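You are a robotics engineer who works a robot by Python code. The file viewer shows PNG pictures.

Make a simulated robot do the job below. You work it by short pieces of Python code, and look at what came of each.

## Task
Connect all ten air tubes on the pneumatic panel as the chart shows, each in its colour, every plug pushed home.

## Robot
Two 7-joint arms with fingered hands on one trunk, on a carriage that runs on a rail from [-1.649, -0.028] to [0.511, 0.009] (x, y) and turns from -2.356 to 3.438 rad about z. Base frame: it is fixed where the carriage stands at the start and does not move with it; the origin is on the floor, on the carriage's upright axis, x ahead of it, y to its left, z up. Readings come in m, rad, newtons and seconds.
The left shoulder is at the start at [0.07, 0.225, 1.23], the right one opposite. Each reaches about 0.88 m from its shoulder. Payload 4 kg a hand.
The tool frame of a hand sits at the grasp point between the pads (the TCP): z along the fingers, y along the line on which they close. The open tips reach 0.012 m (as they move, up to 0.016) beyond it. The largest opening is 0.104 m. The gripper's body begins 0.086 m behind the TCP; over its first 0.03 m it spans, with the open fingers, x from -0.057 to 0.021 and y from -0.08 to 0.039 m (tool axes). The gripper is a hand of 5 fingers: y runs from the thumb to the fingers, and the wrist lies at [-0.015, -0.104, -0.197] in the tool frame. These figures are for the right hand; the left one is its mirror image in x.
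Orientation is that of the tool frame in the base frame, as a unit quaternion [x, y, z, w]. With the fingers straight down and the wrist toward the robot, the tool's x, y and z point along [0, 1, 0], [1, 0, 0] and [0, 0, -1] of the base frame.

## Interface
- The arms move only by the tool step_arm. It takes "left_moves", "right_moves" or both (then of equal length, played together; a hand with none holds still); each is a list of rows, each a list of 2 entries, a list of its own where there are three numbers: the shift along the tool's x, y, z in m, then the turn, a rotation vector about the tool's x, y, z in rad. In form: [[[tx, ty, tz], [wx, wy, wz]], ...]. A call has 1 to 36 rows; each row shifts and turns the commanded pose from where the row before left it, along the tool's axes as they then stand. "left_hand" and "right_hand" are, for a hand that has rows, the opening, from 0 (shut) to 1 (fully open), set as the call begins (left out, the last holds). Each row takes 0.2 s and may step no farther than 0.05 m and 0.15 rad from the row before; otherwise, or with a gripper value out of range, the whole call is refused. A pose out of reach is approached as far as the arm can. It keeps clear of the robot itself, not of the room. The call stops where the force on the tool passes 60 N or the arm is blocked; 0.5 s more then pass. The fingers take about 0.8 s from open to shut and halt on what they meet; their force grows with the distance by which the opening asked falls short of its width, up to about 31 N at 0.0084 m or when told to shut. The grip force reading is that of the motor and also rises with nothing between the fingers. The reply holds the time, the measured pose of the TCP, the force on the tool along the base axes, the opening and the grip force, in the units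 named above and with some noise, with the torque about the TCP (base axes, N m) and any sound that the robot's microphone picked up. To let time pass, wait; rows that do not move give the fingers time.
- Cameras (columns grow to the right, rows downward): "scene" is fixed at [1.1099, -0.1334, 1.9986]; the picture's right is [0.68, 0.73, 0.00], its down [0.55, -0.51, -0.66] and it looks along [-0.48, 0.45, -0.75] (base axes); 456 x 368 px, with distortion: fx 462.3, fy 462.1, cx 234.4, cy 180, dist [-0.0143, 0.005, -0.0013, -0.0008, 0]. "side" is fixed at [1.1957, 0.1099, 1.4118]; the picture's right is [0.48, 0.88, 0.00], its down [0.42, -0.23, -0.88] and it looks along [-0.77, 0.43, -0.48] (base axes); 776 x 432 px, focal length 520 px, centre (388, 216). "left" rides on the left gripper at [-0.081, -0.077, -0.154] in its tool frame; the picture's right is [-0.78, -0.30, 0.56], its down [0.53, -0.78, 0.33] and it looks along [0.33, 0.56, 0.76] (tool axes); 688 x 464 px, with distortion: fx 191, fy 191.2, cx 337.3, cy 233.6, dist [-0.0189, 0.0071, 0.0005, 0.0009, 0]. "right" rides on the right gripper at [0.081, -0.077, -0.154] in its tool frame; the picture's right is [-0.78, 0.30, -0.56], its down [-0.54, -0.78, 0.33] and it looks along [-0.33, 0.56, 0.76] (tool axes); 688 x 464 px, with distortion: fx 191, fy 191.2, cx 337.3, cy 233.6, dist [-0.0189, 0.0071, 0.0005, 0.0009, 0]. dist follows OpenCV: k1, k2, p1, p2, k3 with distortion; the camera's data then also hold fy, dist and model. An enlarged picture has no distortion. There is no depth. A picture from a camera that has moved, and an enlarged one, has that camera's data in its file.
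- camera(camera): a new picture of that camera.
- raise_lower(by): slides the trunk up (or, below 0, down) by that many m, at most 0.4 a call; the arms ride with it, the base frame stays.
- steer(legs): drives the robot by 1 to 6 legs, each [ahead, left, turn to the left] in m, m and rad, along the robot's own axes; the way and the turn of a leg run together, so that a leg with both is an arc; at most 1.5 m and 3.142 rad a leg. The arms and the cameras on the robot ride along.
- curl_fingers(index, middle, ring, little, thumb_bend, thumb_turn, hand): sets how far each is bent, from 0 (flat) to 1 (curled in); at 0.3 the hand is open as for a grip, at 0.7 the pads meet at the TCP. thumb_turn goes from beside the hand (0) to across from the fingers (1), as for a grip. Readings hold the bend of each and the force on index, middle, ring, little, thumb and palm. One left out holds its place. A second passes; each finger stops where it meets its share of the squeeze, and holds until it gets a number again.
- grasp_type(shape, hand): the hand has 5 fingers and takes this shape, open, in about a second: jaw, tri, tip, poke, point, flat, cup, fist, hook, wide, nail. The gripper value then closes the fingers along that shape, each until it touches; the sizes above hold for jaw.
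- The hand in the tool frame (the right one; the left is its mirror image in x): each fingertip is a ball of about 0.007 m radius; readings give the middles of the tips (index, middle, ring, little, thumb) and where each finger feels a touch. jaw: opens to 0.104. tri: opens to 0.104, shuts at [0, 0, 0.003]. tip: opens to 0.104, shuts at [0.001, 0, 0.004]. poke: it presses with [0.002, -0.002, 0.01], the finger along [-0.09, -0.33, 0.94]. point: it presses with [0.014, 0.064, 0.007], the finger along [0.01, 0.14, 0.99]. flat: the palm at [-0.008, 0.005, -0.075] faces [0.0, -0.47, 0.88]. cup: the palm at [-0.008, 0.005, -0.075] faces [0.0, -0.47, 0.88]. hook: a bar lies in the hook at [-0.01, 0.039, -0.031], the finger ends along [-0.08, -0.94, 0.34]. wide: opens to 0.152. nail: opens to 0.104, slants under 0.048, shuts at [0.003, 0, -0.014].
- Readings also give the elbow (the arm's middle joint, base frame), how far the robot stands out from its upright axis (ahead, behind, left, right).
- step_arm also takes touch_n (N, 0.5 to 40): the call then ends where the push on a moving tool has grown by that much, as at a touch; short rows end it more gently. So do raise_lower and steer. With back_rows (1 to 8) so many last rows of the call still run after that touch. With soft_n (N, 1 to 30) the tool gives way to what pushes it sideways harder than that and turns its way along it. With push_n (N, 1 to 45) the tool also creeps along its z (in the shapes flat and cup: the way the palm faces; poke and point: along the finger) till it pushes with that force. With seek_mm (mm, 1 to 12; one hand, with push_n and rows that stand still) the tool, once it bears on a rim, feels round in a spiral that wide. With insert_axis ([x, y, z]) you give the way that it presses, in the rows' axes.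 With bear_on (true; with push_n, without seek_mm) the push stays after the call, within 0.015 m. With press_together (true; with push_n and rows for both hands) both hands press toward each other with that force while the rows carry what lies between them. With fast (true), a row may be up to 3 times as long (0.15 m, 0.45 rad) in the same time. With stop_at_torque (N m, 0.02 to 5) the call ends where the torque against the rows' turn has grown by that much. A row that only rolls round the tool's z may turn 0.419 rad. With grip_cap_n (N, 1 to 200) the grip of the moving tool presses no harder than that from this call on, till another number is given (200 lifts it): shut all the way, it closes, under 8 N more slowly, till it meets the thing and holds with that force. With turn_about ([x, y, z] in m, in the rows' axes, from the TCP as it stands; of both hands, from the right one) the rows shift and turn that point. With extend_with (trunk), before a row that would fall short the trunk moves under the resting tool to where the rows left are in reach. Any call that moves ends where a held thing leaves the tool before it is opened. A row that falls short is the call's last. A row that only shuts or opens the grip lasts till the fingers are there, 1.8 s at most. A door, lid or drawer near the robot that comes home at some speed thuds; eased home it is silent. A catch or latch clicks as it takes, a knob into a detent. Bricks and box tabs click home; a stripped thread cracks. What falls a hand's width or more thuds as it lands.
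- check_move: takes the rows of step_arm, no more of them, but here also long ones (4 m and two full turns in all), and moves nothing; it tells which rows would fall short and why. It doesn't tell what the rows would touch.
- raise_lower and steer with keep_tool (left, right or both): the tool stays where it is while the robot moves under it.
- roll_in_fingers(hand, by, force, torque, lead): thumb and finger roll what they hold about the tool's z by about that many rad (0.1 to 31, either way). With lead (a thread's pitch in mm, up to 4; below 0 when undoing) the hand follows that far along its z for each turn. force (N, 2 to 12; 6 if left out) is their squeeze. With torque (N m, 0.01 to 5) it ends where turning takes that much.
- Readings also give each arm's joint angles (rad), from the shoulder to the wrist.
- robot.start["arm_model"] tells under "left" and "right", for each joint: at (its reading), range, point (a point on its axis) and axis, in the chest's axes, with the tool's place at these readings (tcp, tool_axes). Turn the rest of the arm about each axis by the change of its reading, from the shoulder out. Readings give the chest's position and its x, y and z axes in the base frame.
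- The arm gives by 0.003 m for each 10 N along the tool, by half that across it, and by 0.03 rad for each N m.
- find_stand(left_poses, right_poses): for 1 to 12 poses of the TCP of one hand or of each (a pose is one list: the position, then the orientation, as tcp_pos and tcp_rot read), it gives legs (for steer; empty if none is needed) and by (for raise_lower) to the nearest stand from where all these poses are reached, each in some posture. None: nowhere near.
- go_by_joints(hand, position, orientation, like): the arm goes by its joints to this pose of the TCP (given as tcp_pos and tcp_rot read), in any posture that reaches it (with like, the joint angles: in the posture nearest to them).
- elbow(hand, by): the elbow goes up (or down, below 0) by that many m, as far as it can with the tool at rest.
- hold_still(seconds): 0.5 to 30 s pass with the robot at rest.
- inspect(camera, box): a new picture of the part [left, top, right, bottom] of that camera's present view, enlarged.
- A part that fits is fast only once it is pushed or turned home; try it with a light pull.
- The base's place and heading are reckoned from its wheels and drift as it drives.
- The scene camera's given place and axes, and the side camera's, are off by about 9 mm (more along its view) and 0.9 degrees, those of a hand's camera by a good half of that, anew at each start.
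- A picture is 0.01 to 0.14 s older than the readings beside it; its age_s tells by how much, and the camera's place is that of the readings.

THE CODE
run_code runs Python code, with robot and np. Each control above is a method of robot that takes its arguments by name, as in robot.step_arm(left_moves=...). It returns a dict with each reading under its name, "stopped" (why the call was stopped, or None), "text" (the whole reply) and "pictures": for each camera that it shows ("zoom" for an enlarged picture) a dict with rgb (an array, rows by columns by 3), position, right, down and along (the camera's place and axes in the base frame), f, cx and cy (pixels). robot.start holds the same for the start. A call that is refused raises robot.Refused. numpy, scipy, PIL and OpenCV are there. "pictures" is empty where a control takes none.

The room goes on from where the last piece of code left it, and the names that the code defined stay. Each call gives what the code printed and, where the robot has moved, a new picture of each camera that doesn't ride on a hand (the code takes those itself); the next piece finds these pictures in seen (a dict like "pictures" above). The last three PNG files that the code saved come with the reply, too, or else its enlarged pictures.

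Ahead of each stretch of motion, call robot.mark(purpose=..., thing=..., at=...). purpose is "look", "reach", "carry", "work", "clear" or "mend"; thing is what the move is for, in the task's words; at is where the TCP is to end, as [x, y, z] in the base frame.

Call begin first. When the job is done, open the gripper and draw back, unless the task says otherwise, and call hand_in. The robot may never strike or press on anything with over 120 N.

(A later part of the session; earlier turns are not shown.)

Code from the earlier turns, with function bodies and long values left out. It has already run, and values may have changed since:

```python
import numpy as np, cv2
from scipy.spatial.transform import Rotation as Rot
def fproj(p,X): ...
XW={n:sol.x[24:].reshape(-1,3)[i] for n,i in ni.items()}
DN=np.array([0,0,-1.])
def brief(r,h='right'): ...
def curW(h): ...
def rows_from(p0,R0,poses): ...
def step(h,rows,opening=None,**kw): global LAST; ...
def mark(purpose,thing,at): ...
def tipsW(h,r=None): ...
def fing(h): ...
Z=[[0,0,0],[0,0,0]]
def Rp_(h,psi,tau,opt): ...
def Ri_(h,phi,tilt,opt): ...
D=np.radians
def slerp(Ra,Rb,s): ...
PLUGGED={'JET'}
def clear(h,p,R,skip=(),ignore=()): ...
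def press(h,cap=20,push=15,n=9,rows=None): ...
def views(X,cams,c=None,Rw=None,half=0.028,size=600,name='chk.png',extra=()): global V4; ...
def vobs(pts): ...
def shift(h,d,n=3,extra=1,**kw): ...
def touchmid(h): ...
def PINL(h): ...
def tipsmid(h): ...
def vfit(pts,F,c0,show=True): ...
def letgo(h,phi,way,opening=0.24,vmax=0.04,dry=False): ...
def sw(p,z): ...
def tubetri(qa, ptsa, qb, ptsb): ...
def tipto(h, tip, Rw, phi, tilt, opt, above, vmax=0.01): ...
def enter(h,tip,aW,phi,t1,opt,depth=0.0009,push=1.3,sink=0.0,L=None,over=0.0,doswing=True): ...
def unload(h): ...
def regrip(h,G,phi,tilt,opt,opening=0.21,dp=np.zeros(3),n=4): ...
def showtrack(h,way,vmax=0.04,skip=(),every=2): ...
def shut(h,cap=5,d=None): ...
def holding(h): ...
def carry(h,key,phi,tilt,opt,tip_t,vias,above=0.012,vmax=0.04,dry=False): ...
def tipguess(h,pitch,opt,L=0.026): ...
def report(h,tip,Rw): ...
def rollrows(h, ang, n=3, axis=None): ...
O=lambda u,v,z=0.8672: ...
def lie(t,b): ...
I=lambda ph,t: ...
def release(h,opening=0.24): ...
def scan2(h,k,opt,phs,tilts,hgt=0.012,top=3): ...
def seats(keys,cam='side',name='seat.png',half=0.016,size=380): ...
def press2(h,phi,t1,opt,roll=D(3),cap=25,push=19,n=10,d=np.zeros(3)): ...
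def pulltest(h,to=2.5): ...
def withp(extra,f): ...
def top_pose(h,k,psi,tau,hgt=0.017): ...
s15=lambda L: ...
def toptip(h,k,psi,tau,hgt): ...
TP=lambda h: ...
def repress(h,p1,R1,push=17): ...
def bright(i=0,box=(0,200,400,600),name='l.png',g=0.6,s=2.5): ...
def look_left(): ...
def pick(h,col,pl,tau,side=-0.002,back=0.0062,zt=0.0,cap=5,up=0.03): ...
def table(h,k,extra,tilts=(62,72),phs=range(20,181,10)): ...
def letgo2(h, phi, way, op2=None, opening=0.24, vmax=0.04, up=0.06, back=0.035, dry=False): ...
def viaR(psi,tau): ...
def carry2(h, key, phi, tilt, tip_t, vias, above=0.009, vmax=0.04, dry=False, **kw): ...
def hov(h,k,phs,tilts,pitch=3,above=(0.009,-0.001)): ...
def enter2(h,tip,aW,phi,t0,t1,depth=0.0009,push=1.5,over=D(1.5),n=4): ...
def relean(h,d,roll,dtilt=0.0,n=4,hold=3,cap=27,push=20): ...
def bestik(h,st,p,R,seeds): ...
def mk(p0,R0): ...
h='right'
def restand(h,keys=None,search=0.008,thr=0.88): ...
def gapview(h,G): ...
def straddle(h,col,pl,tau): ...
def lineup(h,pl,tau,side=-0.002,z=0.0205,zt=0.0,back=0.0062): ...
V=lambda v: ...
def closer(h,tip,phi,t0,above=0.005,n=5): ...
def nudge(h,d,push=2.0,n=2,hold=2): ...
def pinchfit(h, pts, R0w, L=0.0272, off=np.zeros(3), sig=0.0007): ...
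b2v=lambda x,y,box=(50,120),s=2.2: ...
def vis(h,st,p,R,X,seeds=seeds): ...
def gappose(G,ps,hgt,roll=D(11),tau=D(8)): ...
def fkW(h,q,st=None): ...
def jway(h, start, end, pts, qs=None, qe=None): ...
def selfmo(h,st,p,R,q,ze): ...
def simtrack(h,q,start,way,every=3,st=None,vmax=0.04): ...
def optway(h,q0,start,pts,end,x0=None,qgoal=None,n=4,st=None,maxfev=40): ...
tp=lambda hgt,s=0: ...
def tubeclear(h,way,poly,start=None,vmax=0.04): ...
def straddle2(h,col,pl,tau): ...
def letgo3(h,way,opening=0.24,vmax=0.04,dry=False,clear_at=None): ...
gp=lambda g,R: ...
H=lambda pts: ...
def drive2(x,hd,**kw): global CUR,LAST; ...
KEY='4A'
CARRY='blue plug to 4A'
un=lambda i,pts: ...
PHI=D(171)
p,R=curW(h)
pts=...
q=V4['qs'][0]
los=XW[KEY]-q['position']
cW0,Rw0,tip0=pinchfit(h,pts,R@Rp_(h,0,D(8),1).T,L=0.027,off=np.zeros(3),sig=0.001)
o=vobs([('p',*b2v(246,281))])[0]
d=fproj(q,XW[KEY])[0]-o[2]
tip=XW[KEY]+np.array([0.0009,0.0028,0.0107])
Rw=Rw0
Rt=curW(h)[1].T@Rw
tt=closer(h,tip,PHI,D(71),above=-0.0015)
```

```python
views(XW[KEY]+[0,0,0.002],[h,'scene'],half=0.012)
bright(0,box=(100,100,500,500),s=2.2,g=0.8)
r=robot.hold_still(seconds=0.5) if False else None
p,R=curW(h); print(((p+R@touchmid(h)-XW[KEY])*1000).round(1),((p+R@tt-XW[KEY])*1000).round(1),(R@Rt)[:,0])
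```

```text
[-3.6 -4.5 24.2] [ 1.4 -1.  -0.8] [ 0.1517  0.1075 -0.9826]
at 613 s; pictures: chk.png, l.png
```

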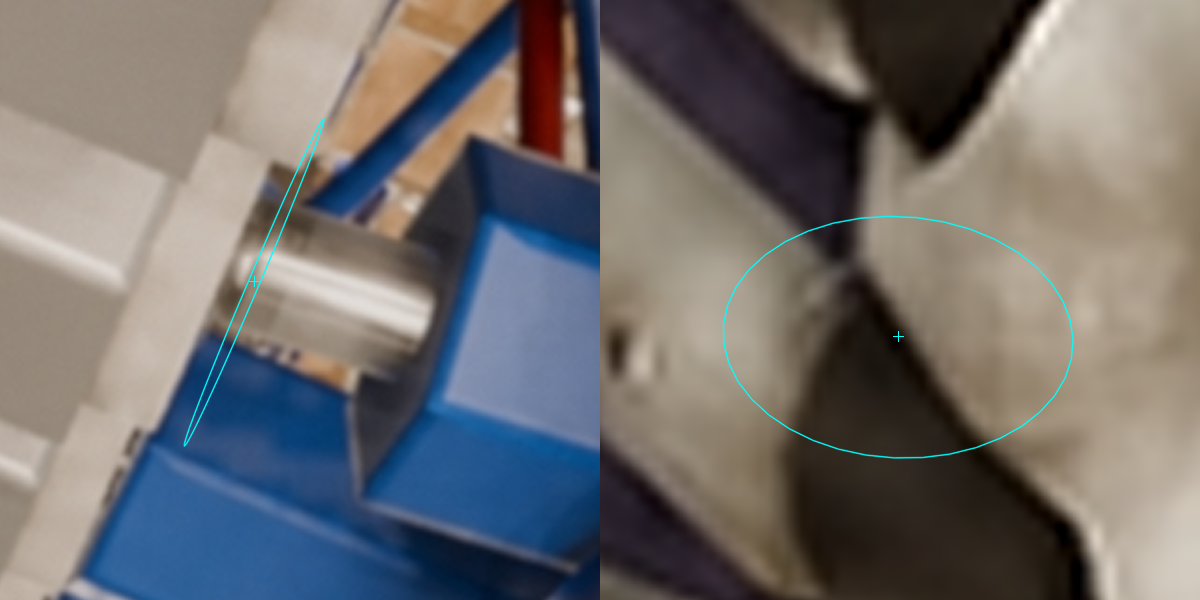

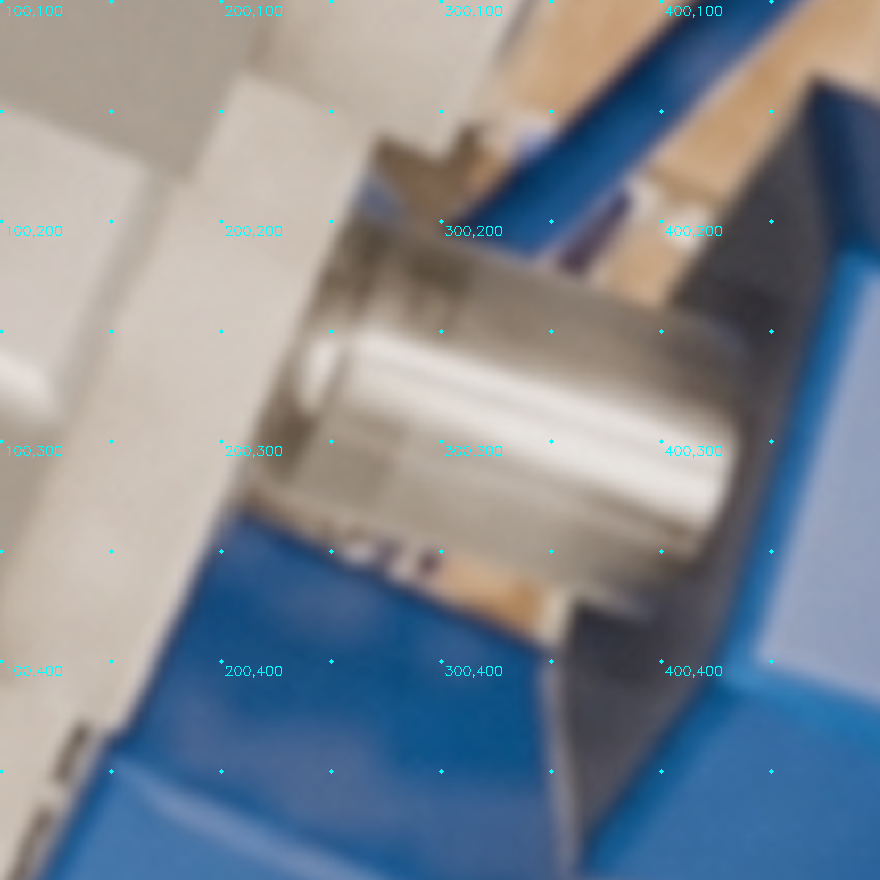

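```python
shift(h,[-0.0016,0.0007,-0.0006],n=2); fing(h)
views(XW[KEY]+[0,0,0.006],[h],half=0.018)
p,R=curW(h); print(((p+R@touchmid(h)-XW[KEY])*1000).round(1),((p+R@tt-XW[KEY])*1000).round(1),(R@Rt)[:,0])
```

```text
t 613.8 stopped None | pos [0.3171, 0.7058, 0.9426] F [0.0, 0.0, 2.4] T [0.05, -0.02, 0.01] open 0.0077 grip 8.1
   q [0.824, 0.668, -0.585, 0.494, -0.988, 1.73, -0.148] elbow [0.5735, 0.4852, 1.1283] chest [0.3941, 0.0068, 1.2998] base [0.3969, 0.0069, 2.195]
    ['right_touch: [[0.0035, 0.0054, -0.0139], -, -, -, [0.0018, -0.0095, -0.0132]]', "right joints allow a turn about the tool's z of: [0.175, -5.236]", 'stops so far: 1, the hardest at 72 N']
   tips [0.004, 0.01, -0.0139] [0.0018, -0.0143, -0.0157] ff [8.2, 0.0, 0.1, 0.1, 8.1, 0.0] tipsW [[0.3283, 0.6927, 0.9434], [0.333, 0.7165, 0.946]]
[-4.7 -3.7 21.5] [ 0.  -0.  -3.6] [ 0.1515  0.1047 -0.9829]
at 614 s; pictures: scene, side, chk.png
```

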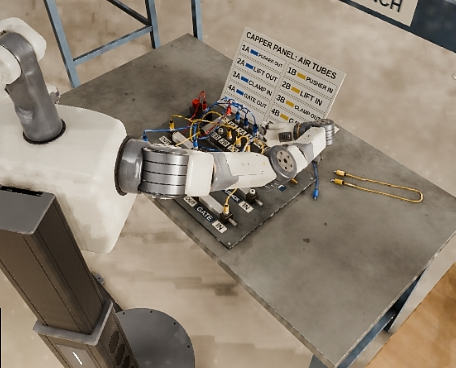

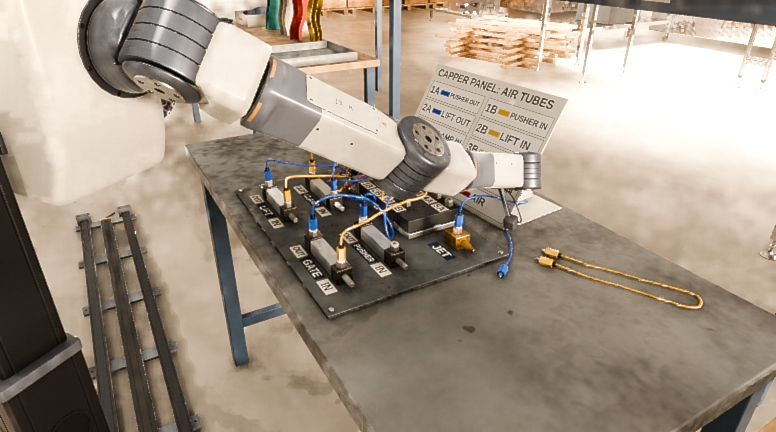

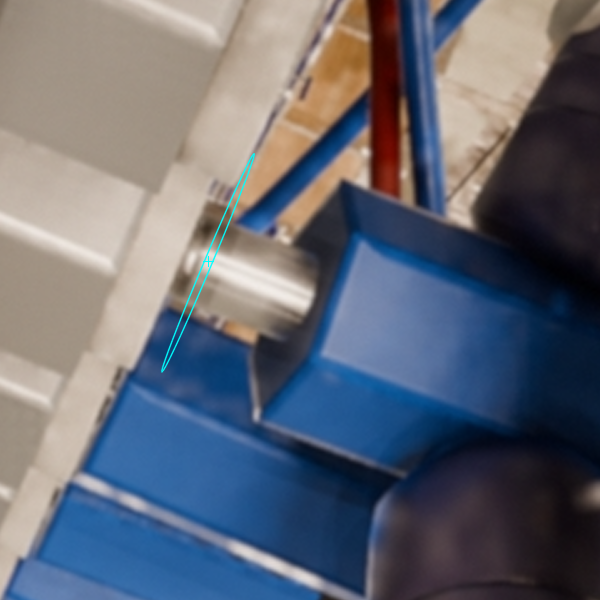

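```python
mark('look','plug at port '+KEY,curW(h)[0])
LAST=robot.elbow(hand=h,by=0.05); brief(LAST,h); fing(h)
views(XW[KEY]+[0,0,0.006],[h,'side'],half=0.018)
```

```text
t 615.7 stopped None | pos [0.3169, 0.7067, 0.9432] F [0.3, -0.7, 2.6] T [0.03, -0.03, 0.0] open 0.0077 grip 8.5
   q [1.072, 0.756, -1.646, 0.483, -0.113, 1.613, -0.342] elbow [0.5795, 0.5083, 1.1741] chest [0.3943, 0.0059, 1.3015] base [0.3969, 0.0069, 2.195]
    ['right_touch: [[0.0019, 0.0045, -0.0142], -, -, -, [0.0019, -0.0095, -0.0136]]', 'stops so far: 1, the hardest at 72 N']
   tips [0.004, 0.01, -0.0139] [0.0018, -0.0143, -0.0157] ff [8.4, 0.1, 0.1, 0.0, 8.6, 0.0] tipsW [[0.3281, 0.6936, 0.9439], [0.3328, 0.7174, 0.9466]]
at 616 s; pictures: scene, side, chk.png
```

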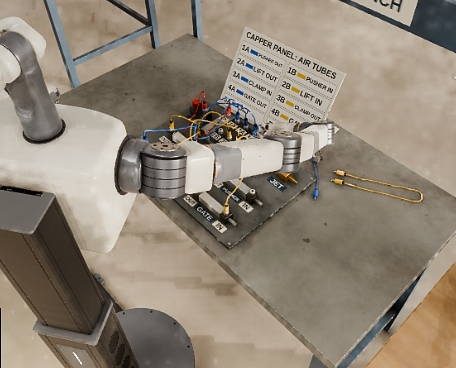

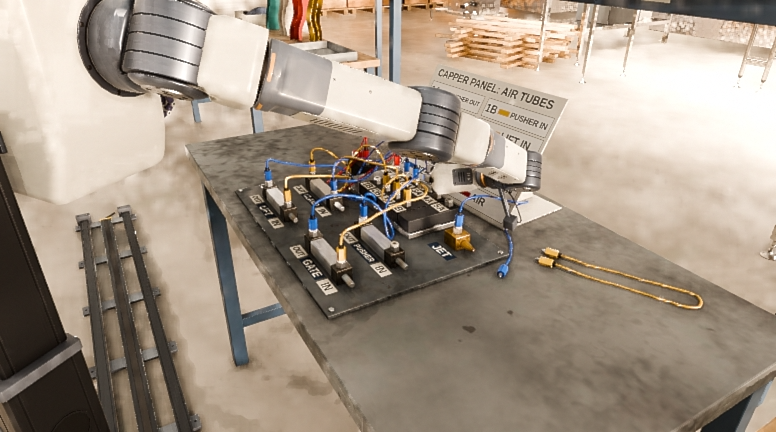

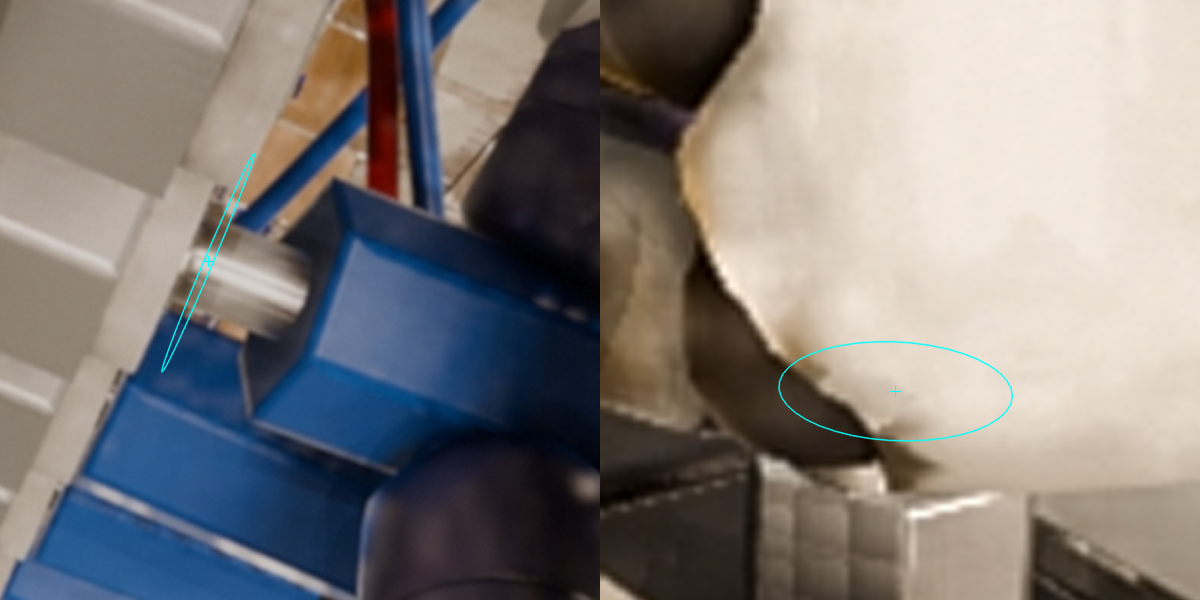

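```python
mark('mend','plug into port '+KEY,curW(h)[0]+[-0.003,0,0.005])
shift(h,[-0.002,0,0.0058],n=2); fing(h)
views(XW[KEY]+[0,0,0.012],[h],half=0.026)
bright(0,box=(50,120,600,520),s=2.2,g=0.7)
```

```text
t 616.7 stopped None | pos [0.3143, 0.7075, 0.9489] F [0.4, -0.1, -0.3] T [0.0, -0.01, 0.02] open 0.0077 grip 8.1
   q [1.082, 0.77, -1.642, 0.517, -0.119, 1.597, -0.33] elbow [0.5828, 0.5113, 1.1809] chest [0.3942, 0.0065, 1.3007] base [0.3969, 0.0069, 2.195]
    ['right_touch: [[0.0021, 0.0044, -0.0138], -, -, -, [0.0022, -0.0091, -0.0127]]', "right joints allow a turn about the tool's z of: [0.349, -1.92]", 'stops so far: 1, the hardest at 72 N']
   tips [0.004, 0.01, -0.0139] [0.0018, -0.0143, -0.0157] ff [8.6, 0.0, 0.0, 0.0, 8.3, 0.0] tipsW [[0.3255, 0.6944, 0.9497], [0.3302, 0.7182, 0.9523]]
at 617 s; pictures: scene, side, chk.png, l.png
```

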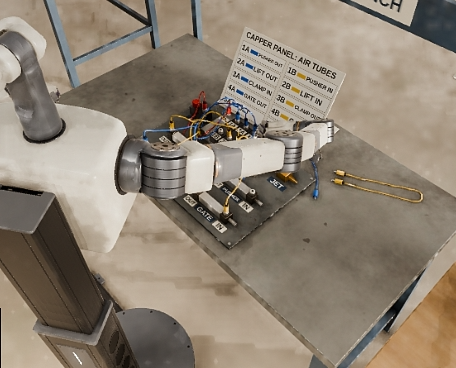

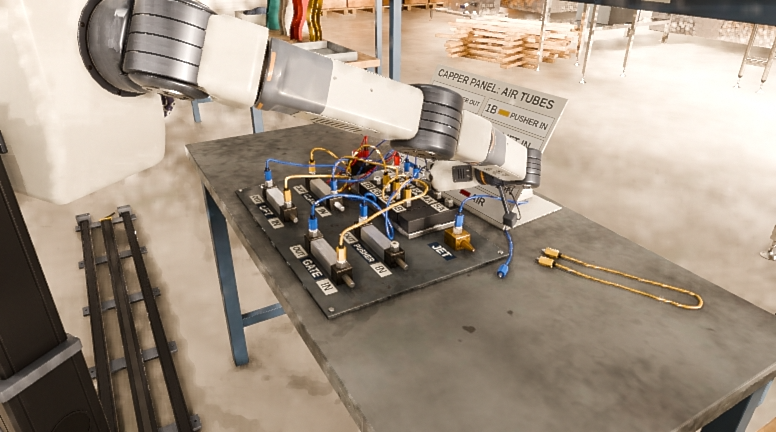

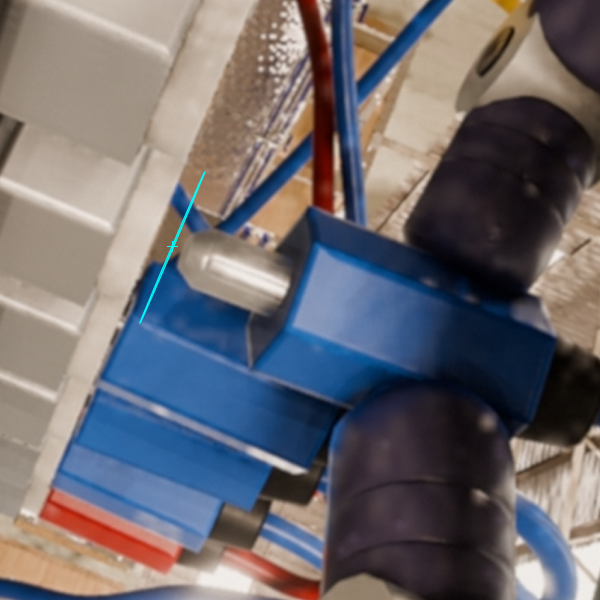

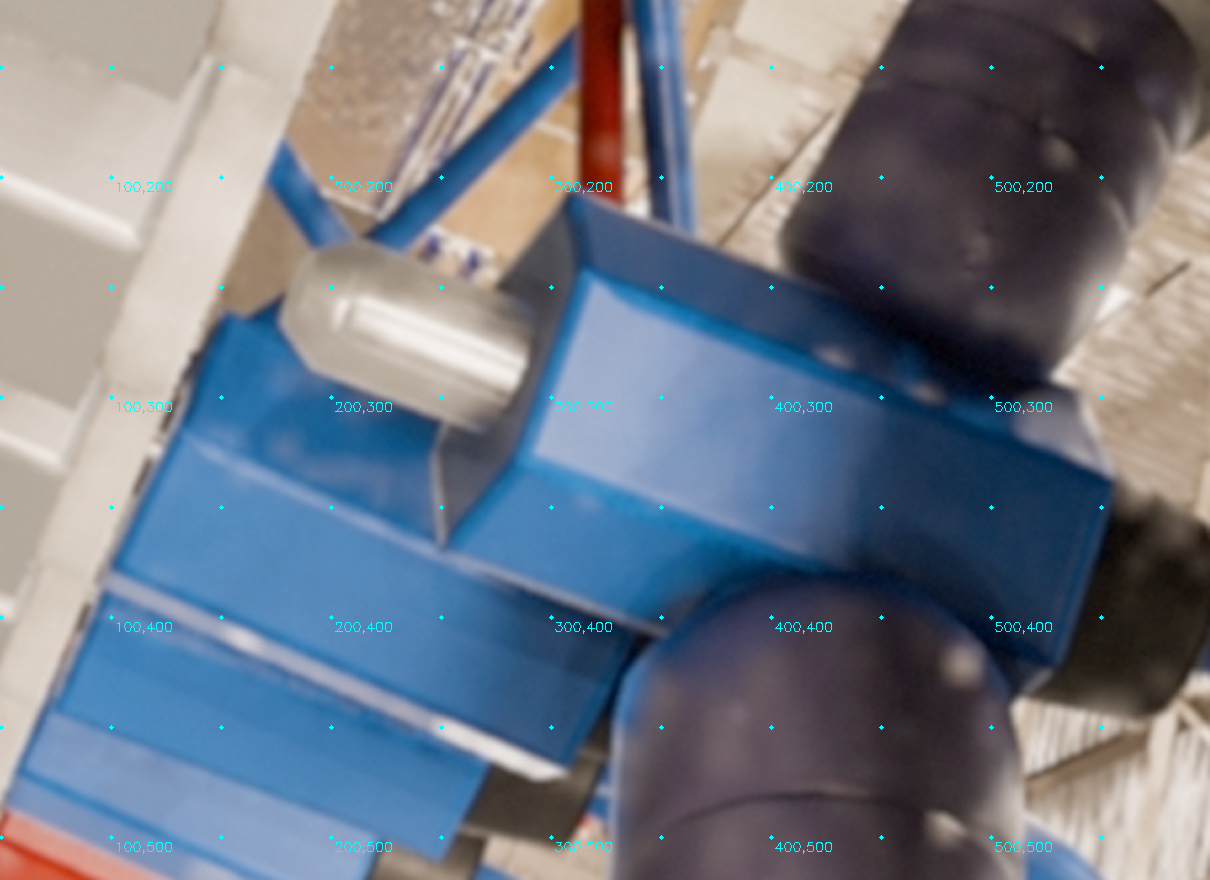

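```python
pts=[('tip',*b2v(300,293))]+[('front',*b2v(*u)) for u in [(572,196),(584,268),(520,460),(442,546),(433,456)]]+[('rear',*b2v(*u)) for u in [(1111,482),(1058,665),(1072,388)]]
p,R=curW(h)
cW0,Rw0,tip0=pinchfit(h,pts,R@Rt,L=0.0265,off=np.zeros(3),sig=0.001); report(h,tip0,Rw0)
print(((p+R@touchmid(h)-XW[KEY])*1000).round(1))
q=V4['qs'][0]; los=XW[KEY]-q['position']; print('cam',q['position'],'los',los/np.linalg.norm(los),q['right'],q['down'])
tw=tipsW(h)[[0,4]]; print('tips mid',((tw.mean(0)-XW[KEY])*1000).round(1))
# the seated 3A plug, for scale
for k in ['3A','2A']: print(k,XW[k],[ (fproj(q,XW[k]+[0,0,z])[0]*V4['Ms'][0][0,0]+V4['Ms'][0][:,2]).round() for z in (0,0.024)])
```

```text
res [[0.1, -0.1], [0.0, -0.4], [0.1, 0.0], [-0.1, 0.1], [-0.1, 0.5], [-0.0, 0.3], [-0.0, -0.2], [-0.3, 0.1], [0.1, 0.0]] shift [ 0.  -1.4 -1. ] k 0.984
tip-port [-3.9 -1.2  1.4] a [ 0.153  0.068 -0.986] lean 9.6
L 0.027 pinch off axis [0.0001 0.0015 0.0001] a_t [ 0.978 -0.091  0.188] pitch 10.9 corner in tool [ 0.06 -0.73 -0.68]
[-7.9 -1.6 28.2]
cam [0.4964 0.754  0.9215] los [-0.9627 -0.2704  0.0087] [ 0.2164 -0.335   0.917 ] [-0.3662  0.8428  0.3943]
tips mid [-6.2 -2.1 28. ]
3A [0.29   0.7076 0.923 ] [array([127., 342.]), array([333., 427.])]
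2A [0.246  0.7067 0.923 ] [array([ 97., 406.]), array([270., 477.])]
at 617 s; pictures: chk.png
```

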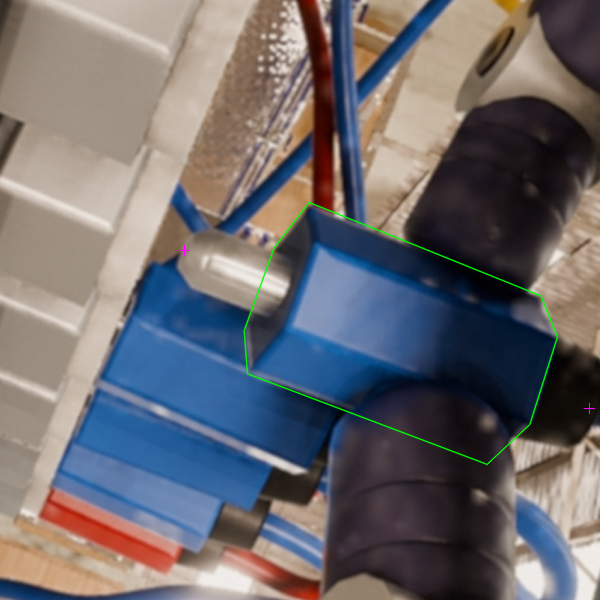

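```python
p0,R0=curW(h); tip=tip0; Rt=R0.T@Rw0; tt=R0.T@(tip-p0)
def rolled(phi,t,roll):
    R1=Ri_(h,phi,t,1); ax=np.cross([0,0,1.],-R1[:,1]); return Rot.from_rotvec(ax/np.linalg.norm(ax)*roll).as_matrix()@R1
R1=rolled(PHI,D(73),D(3.5)); print((R1@Rt)[:,0])
goal=XW[KEY]+[0.0007,-0.0002,-0.0043]
poses=[]
for s,sz in [(0.4,0.05),(0.8,0.15),(1,0.35),(1,0.7),(1,1)]:
    R=slerp(R0,R1,s); poses.append((tip+(goal-tip)*[s,s,sz]-R@tt,R))
print([clear(h,p,R,skip=(KEY,)) for p,R in poses[-1:]], clear(h,poses[-1][0]-[0,0,0.008],R1,skip=(KEY,)))
mark('work','plug into port '+KEY,poses[-1][0]-[0,0,0.007])
step(h,rows_from(p0,R0,poses)+[Z]); fing(h)
views(XW[KEY]+[0,0,0.006],[h],half=0.018)
p,R=curW(h); print(((p+R@touchmid(h)-XW[KEY])*1000).round(1),((p+R@tt-XW[KEY])*1000).round(1),(R@Rt)[:,0])
```

```text
[ 0.1098  0.0137 -0.9939]
[(0.0215, 'cam', 'panel')] (0.0147, 'cam', 'panel')
t 618.0 stopped None | pos [0.3199, 0.7084, 0.9442] F [-0.1, -0.3, 3.0] T [0.0, 0.01, 0.01] open 0.008 grip 8.3
   q [1.04, 0.632, -1.618, 0.209, -0.072, 1.801, -0.34] elbow [0.5429, 0.5018, 1.1553] chest [0.3952, 0.0067, 1.2986] base [0.3969, 0.0069, 2.195]
    ['right_touch: [[0.0023, 0.0053, -0.0142], -, -, -, [0.0022, -0.0085, -0.0144]]', "right joints allow a turn about the tool's z of: [0.0, -1.92]", 'stops so far: 1, the hardest at 72 N']
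   tips [0.0029, 0.0104, -0.014] [0.0018, -0.0143, -0.0157] ff [8.4, 0.0, 0.1, 0.1, 7.7, 0.1] tipsW [[0.3309, 0.695, 0.946], [0.3359, 0.7193, 0.9461]]
[-1.3 -1.5 23. ] [ 0.4 -1.6 -4.1] [ 0.1013  0.0159 -0.9947]
at 618 s; pictures: scene, side, chk.png
```

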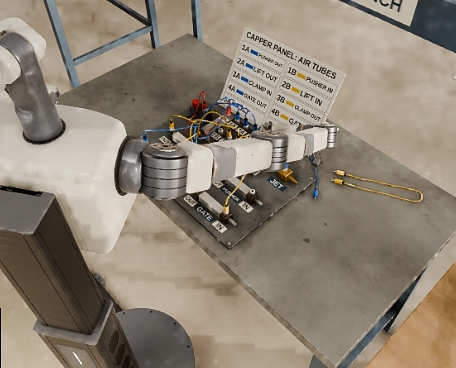

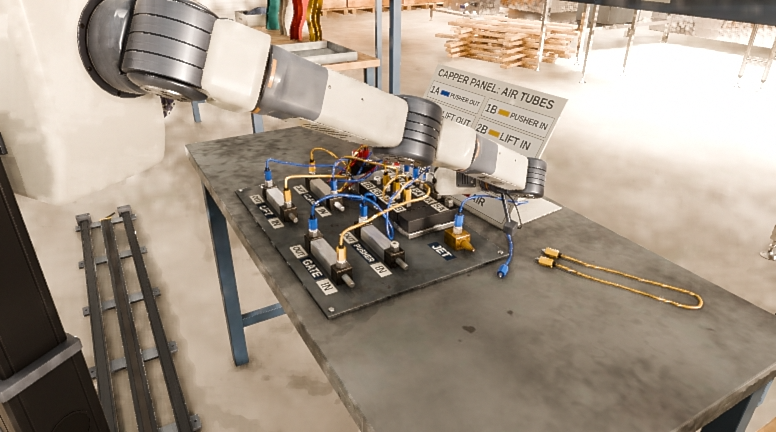

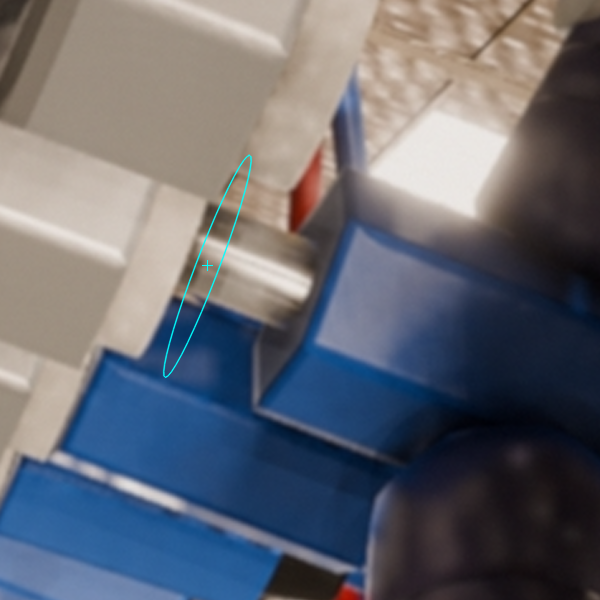

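```python
p0,R0=curW(h); gt=touchmid(h); g0=p0+R0@gt; R1=rolled(PHI,D(71.5),D(3.0)); poses=[]
for s in (0.33,0.67,1):
    R=slerp(R0,R1,s); poses.append((g0+s*np.array([0.0026,0.0006,0])-R@gt,R))
step(h,rows_from(p0,R0,poses)+[Z],push_n=3,insert_axis=[float(v) for v in R0.T@DN]); fing(h)
views(XW[KEY]+[0,0,0.006],[h],half=0.018)
p,R=curW(h); print(((p+R@touchmid(h)-XW[KEY])*1000).round(1))
```

```text
t 619.1 stopped None | pos [0.3229, 0.7089, 0.9439] F [-0.9, -0.5, 2.7] T [-0.05, -0.02, -0.01] open 0.008 grip 7.8
   q [1.056, 0.693, -1.634, 0.333, -0.093, 1.724, -0.314] elbow [0.5605, 0.504, 1.1597] chest [0.3937, 0.0064, 1.3006] base [0.3969, 0.0069, 2.195]
    ['right_touch: [[0.0031, 0.0045, -0.0143], -, -, -, [0.0029, -0.0095, -0.0141]]', "right joints allow a turn about the tool's z of: [0.0, -1.92]", 'stops so far: 1, the hardest at 72 N']
   tips [0.0029, 0.0104, -0.014] [0.0018, -0.0143, -0.0157] ff [8.7, 0.0, 0.1, 0.0, 7.3, 0.0] tipsW [[0.3337, 0.6955, 0.9462], [0.3388, 0.7198, 0.9465]]
[ 1.9 -0.2 22.6]
at 619 s; pictures: scene, side, chk.png
```

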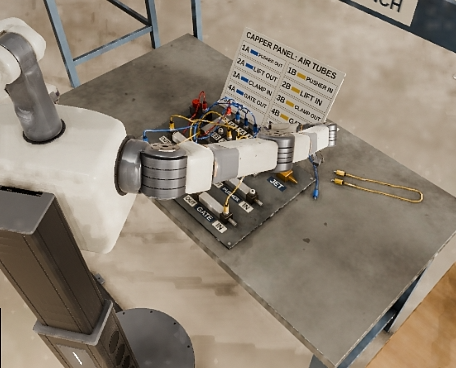

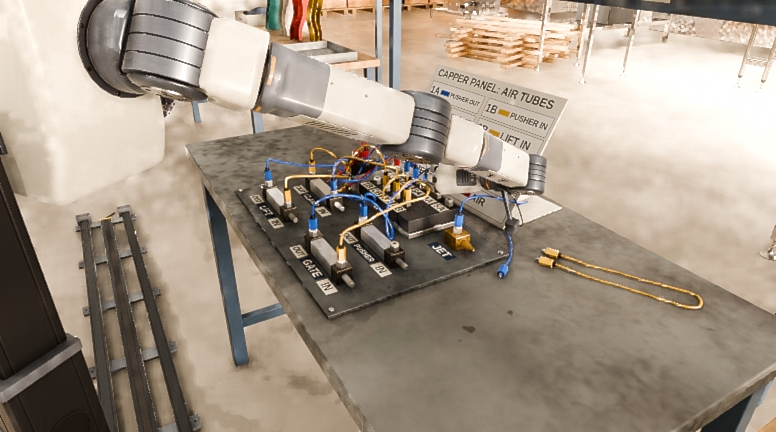

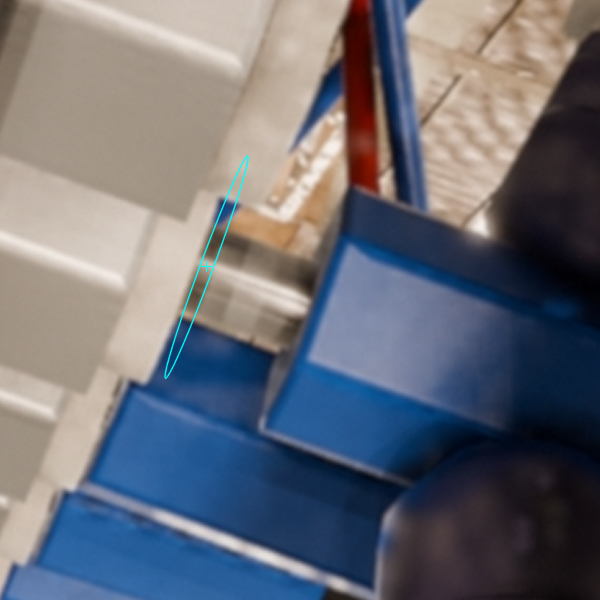

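```python
rows=relean(h,np.array([0.0,0.0006,0]),D(2),D(-1),n=4,hold=6)
ok=press(h,25,19,rows=rows); print(ok, LAST['text'][-500:])
views(XW[KEY]+[0,0,0.008],[h],half=0.02)
```

```text
tilt 70.1 clear at home (0.0191, 't_meta', 'p5A')
t 620.1 stopped None | pos [0.3222, 0.7082, 0.9397] F [-2.0, -0.7, 9.3] T [-0.03, -0.04, -0.02] open 0.0062 grip 25.3
   q [1.044, 0.607, -1.63, 0.161, -0.089, 1.817, -0.311] elbow [0.535, 0.5015, 1.1527] chest [0.3944, 0.0031, 1.3003] base [0.3969, 0.0069, 2.195]
    ['right_touch: [[0.0032, 0.0059, -0.013], -, -, -, [0.0023, -0.0078, -0.0122]]', 'right hand out of reach, approached as far as the arm can: row 3 (row 3: the arm is stretched; short by 0.0 m and 0.0 rad)', "right joints allow a turn about the tool's z of: [0.0, 0.0]", 'stops so far: 1, the hardest at 72 N']
   tips [0.0039, 0.0093, -0.0141] [0.0019, -0.0121, -0.015] ff [23.1, 0.1, 0.0, 0.0, 22.4, 0.0] tipsW [[0.3336, 0.6958, 0.9413], [0.3372, 0.717, 0.942]]
moved [-0.7 -0.7 -4.2]
False , 0.5015, 1.1527]
right hand out of reach, approached as far as the arm can: row 3 (row 3: the arm is stretched; short by 0.0 m and 0.0 rad)
right joints allow a turn about the tool's z of: [0.0, 0.0]
trunk travel left (down, up): [-0.795, 0.145]
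robot x, y, heading: [0.3969, 0.0069, 2.195]
stands out: [1.399, 0.296, 1.929, 0.606]
chest position: [0.3944, 0.0031, 1.3003]
chest axes: [[-0.5858, 0.8104, 0.0013], [-0.8104, -0.5858, -0.0009], [0.0, -0.0016, 1.0]]
stops so far: 1, the hardest at 72 N
at 620 s; pictures: scene, side, chk.png
```

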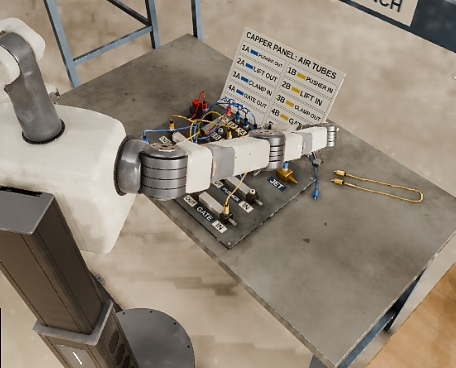

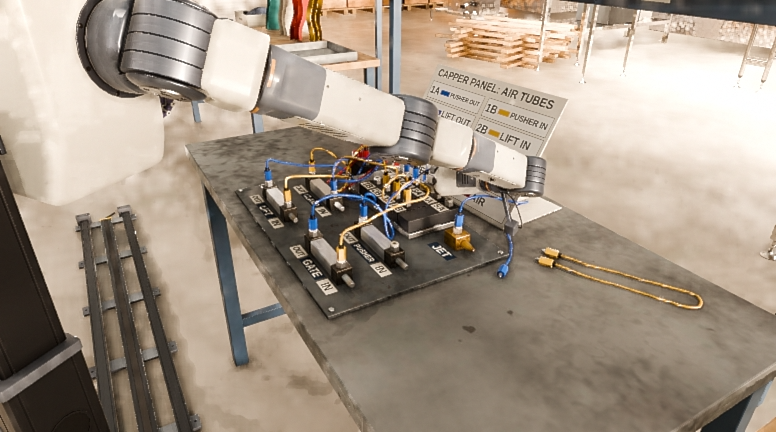

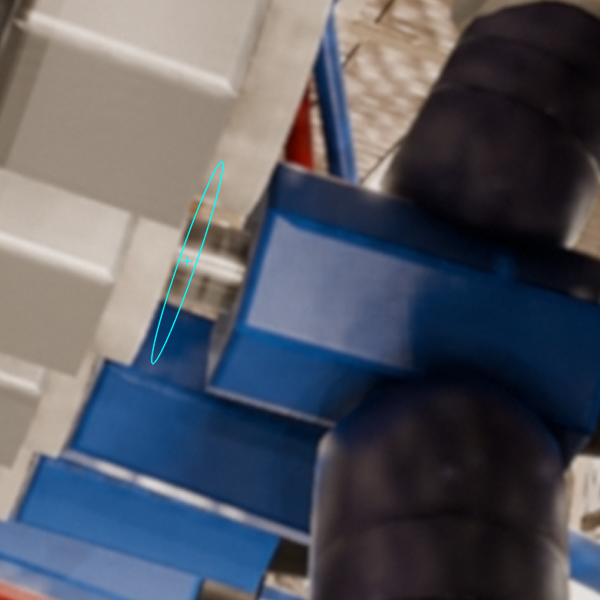

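```python
mark('work','plug into port '+KEY,curW(h)[0]-[0,0,0.005])
LAST=robot.raise_lower(by=-0.04,keep_tool='right'); brief(LAST,h); fing(h); print(LAST['text'][:300])
views(XW[KEY]+[0,0,0.008],[h],half=0.02)
```

```text
t 622.4 stopped None | pos [0.321, 0.7095, 0.9399] F [-1.8, -2.8, 10.1] T [-0.05, -0.08, -0.01] open 0.006 grip 25.3
   q [1.059, 0.649, -1.658, 0.244, -0.066, 1.778, -0.3] elbow [0.5468, 0.5034, 1.1498] chest [0.3946, 0.0047, 1.2939] base [0.3969, 0.0069, 2.195]
    ['right_touch: [[0.0031, 0.0051, -0.0131], -, -, -, [0.0019, -0.0076, -0.0132]]', 'right hand out of reach, approached as far as the arm can: row 1', 'stops so far: 1, the hardest at 72 N']
   tips [0.004, 0.0089, -0.013] [0.0019, -0.0121, -0.015] ff [24.2, 0.0, 0.1, 0.0, 22.7, 0.0] tipsW [[0.3315, 0.6976, 0.9411], [0.336, 0.7183, 0.9422]]
t: 622.4
left_tcp_pos: [-0.1456, 0.2042, 1.0131]
left_tcp_rot: [-0.268, 0.96, -0.019, -0.085]
left_wrist_force: [-0.2, -0.8, 0.5]
left_wrist_torque: [0.04, 0.0, 0.0]
left_opening: 0.0217
left_finger_force: 0.1
left_shape: nail
left_bend: [0.71, 0.93, 0.95, 0.96, 0.5, 1.0]
left_finger forces: [0.1, 0
at 622 s; pictures: scene, side, chk.png
```

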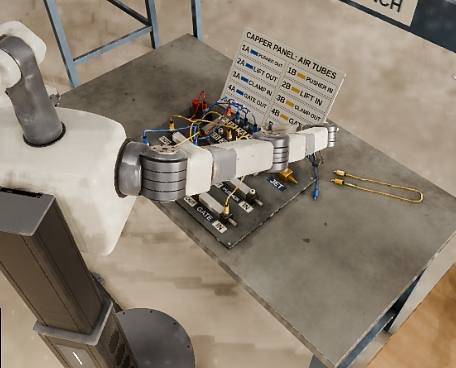

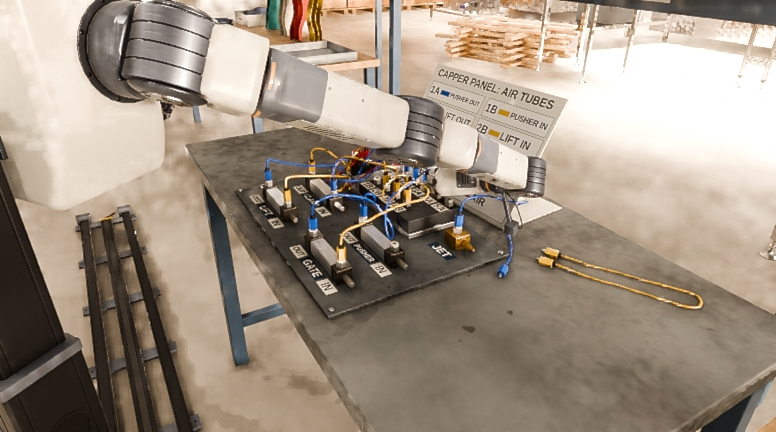

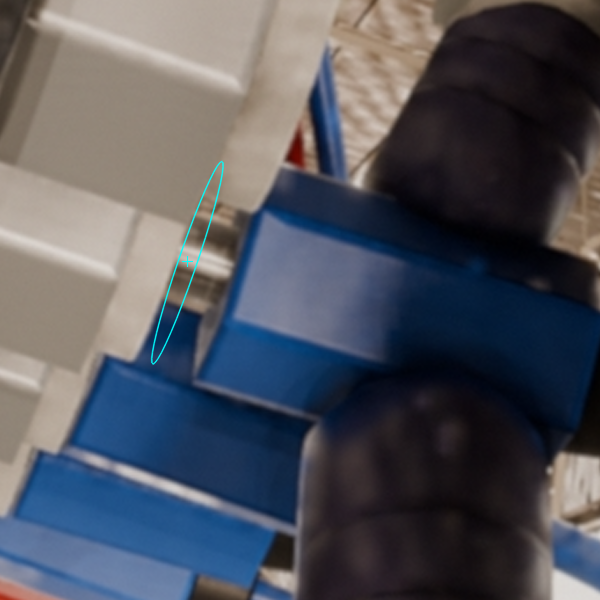

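```python
LAST=robot.raise_lower(by=-0.034,keep_tool='right'); brief(LAST,h); fing(h)
views(XW[KEY]+[0,0,0.008],[h],half=0.02)
```

```text
t 623.6 stopped None | pos [0.3208, 0.7094, 0.9399] F [-2.4, -2.4, 7.5] T [-0.08, -0.03, -0.06] open 0.0058 grip 25.4
   q [1.126, 0.817, -1.644, 0.565, -0.098, 1.634, -0.232] elbow [0.5964, 0.513, 1.1503] chest [0.394, 0.0055, 1.2589] base [0.3969, 0.0069, 2.195]
    ['right_touch: [[0.0044, 0.0046, -0.0128], -, -, -, [0.002, -0.0077, -0.0127]]', 'stops so far: 1, the hardest at 72 N']
   tips [0.004, 0.0089, -0.013] [0.0019, -0.0121, -0.015] ff [24.0, 0.0, 0.0, 0.0, 22.8, 0.0] tipsW [[0.3313, 0.6975, 0.941], [0.3358, 0.7182, 0.9422]]
at 624 s; pictures: scene, side, chk.png
```

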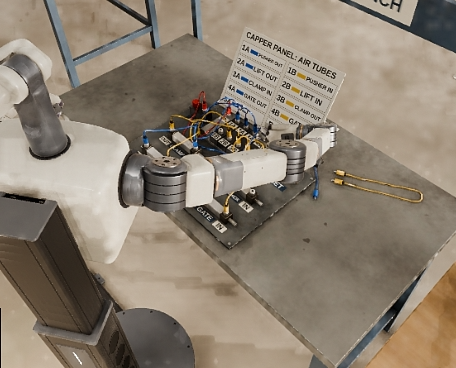

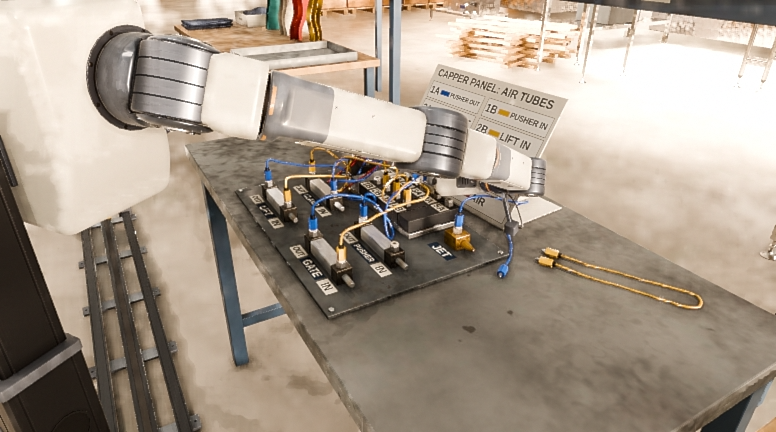

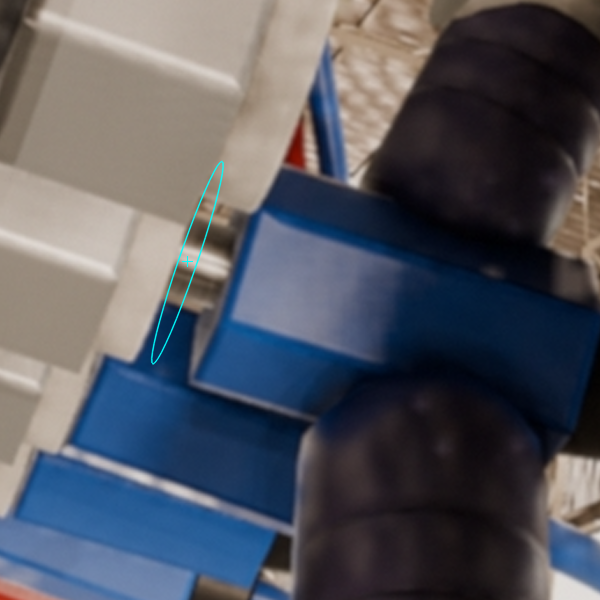

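```python
rows=relean(h,np.array([-0.0004,-0.0002,0]),D(1),D(0),n=3,hold=6)
ok=press(h,25,19,rows=rows); print(ok,[l for l in LAST['text'].split('\n') if 'sound' in l or 'snap' in l])
views(XW[KEY]+[0,0,0.008],[h],half=0.02)
```

```text
tilt 70.8 clear at home (0.0177, 'cam', 'panel')
t 625.7 stopped None | pos [0.3208, 0.7085, 0.933] F [-2.3, -0.4, 18.5] T [-0.08, -0.24, -0.01] open 0.0058 grip 25.2
   q [1.107, 0.778, -1.637, 0.49, -0.089, 1.674, -0.232] elbow [0.5829, 0.5133, 1.1453] chest [0.395, 0.0037, 1.2585] base [0.3969, 0.0069, 2.195]
    ['right_touch: [[0.0028, 0.0049, -0.0132], -, -, -, [0.0001, -0.0083, -0.014]]', "right joints allow a turn about the tool's z of: [3.316, -2.094]", 'heard: snap', 'stops so far: 1, the hardest at 72 N']
   tips [0.004, 0.0089, -0.013] [-0.0012, -0.0117, -0.0162] ff [23.3, 0.0, 0.1, 0.1, 23.8, 0.0] tipsW [[0.3313, 0.6966, 0.9343], [0.3359, 0.7172, 0.9384]]
moved [ 0.  -0.9 -6.9]
True ['heard: snap']
at 626 s; pictures: scene, side, chk.png
```

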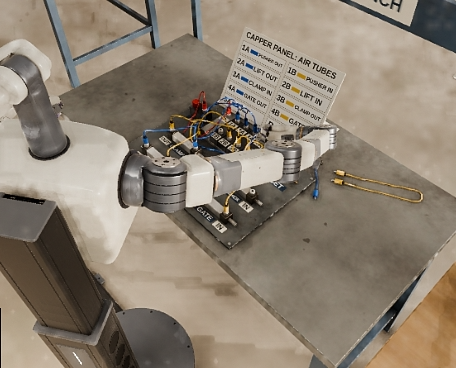

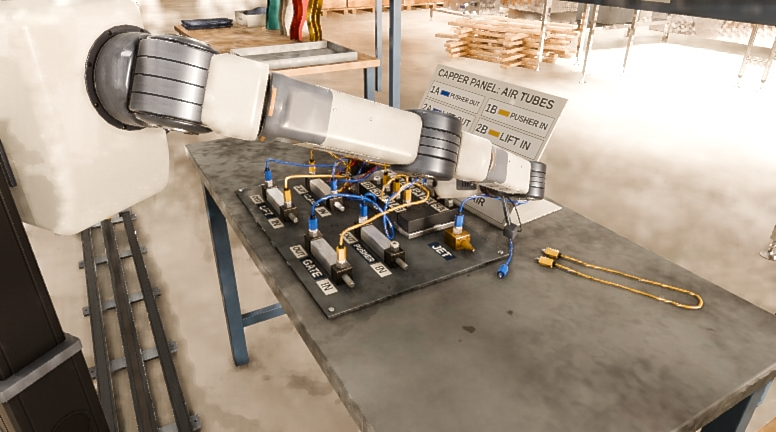

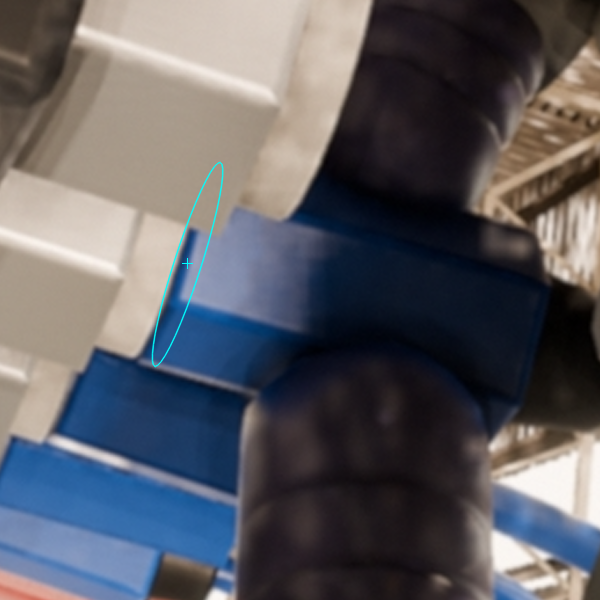

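```python
pulltest(h,3); PLUGGED.add(KEY)
views(XW[KEY]+[0,0,0.008],[h],half=0.02,name='c1.png')
views(np.array([0.57,0.72,0.89]),['side','scene'],half=0.11,size=800)
```

```text
t 626.8 stopped None | pos [0.3217, 0.709, 0.9341] F [-1.8, -2.4, 2.7] T [0.0, 0.03, -0.04] open 0.0055 grip 24.9
   q [1.115, 0.801, -1.635, 0.534, -0.098, 1.653, -0.22] elbow [0.592, 0.5121, 1.1467] chest [0.3955, 0.0051, 1.2598] base [0.3969, 0.0069, 2.195]
    ['right_touch: [[0.0039, 0.0049, -0.0134], -, -, -, [0.0022, -0.0085, -0.0137]]', "right joints allow a turn about the tool's z of: [3.316, -2.269]", 'stops so far: 1, the hardest at 72 N']
moved [0.9 0.5 1.1]
t 627.5 stopped None | pos [0.3215, 0.7081, 0.9343] F [-3.2, 0.1, -2.6] T [0.0, 0.08, -0.01] open 0.0049 grip 25.3
   q [1.117, 0.81, -1.635, 0.552, -0.099, 1.644, -0.218] elbow [0.5948, 0.5144, 1.1479] chest [0.3932, 0.0056, 1.2588] base [0.3969, 0.0069, 2.195]
    ['right_touch: [[0.0038, 0.0051, -0.0132], -, -, -, [0.0026, -0.008, -0.0135]]', "right joints allow a turn about the tool's z of: [3.316, -2.269]", 'stops so far: 1, the hardest at 72 N']
moved [-0.2 -0.9  0.2]
at 628 s; pictures: scene, side, c1.png, chk.png
```

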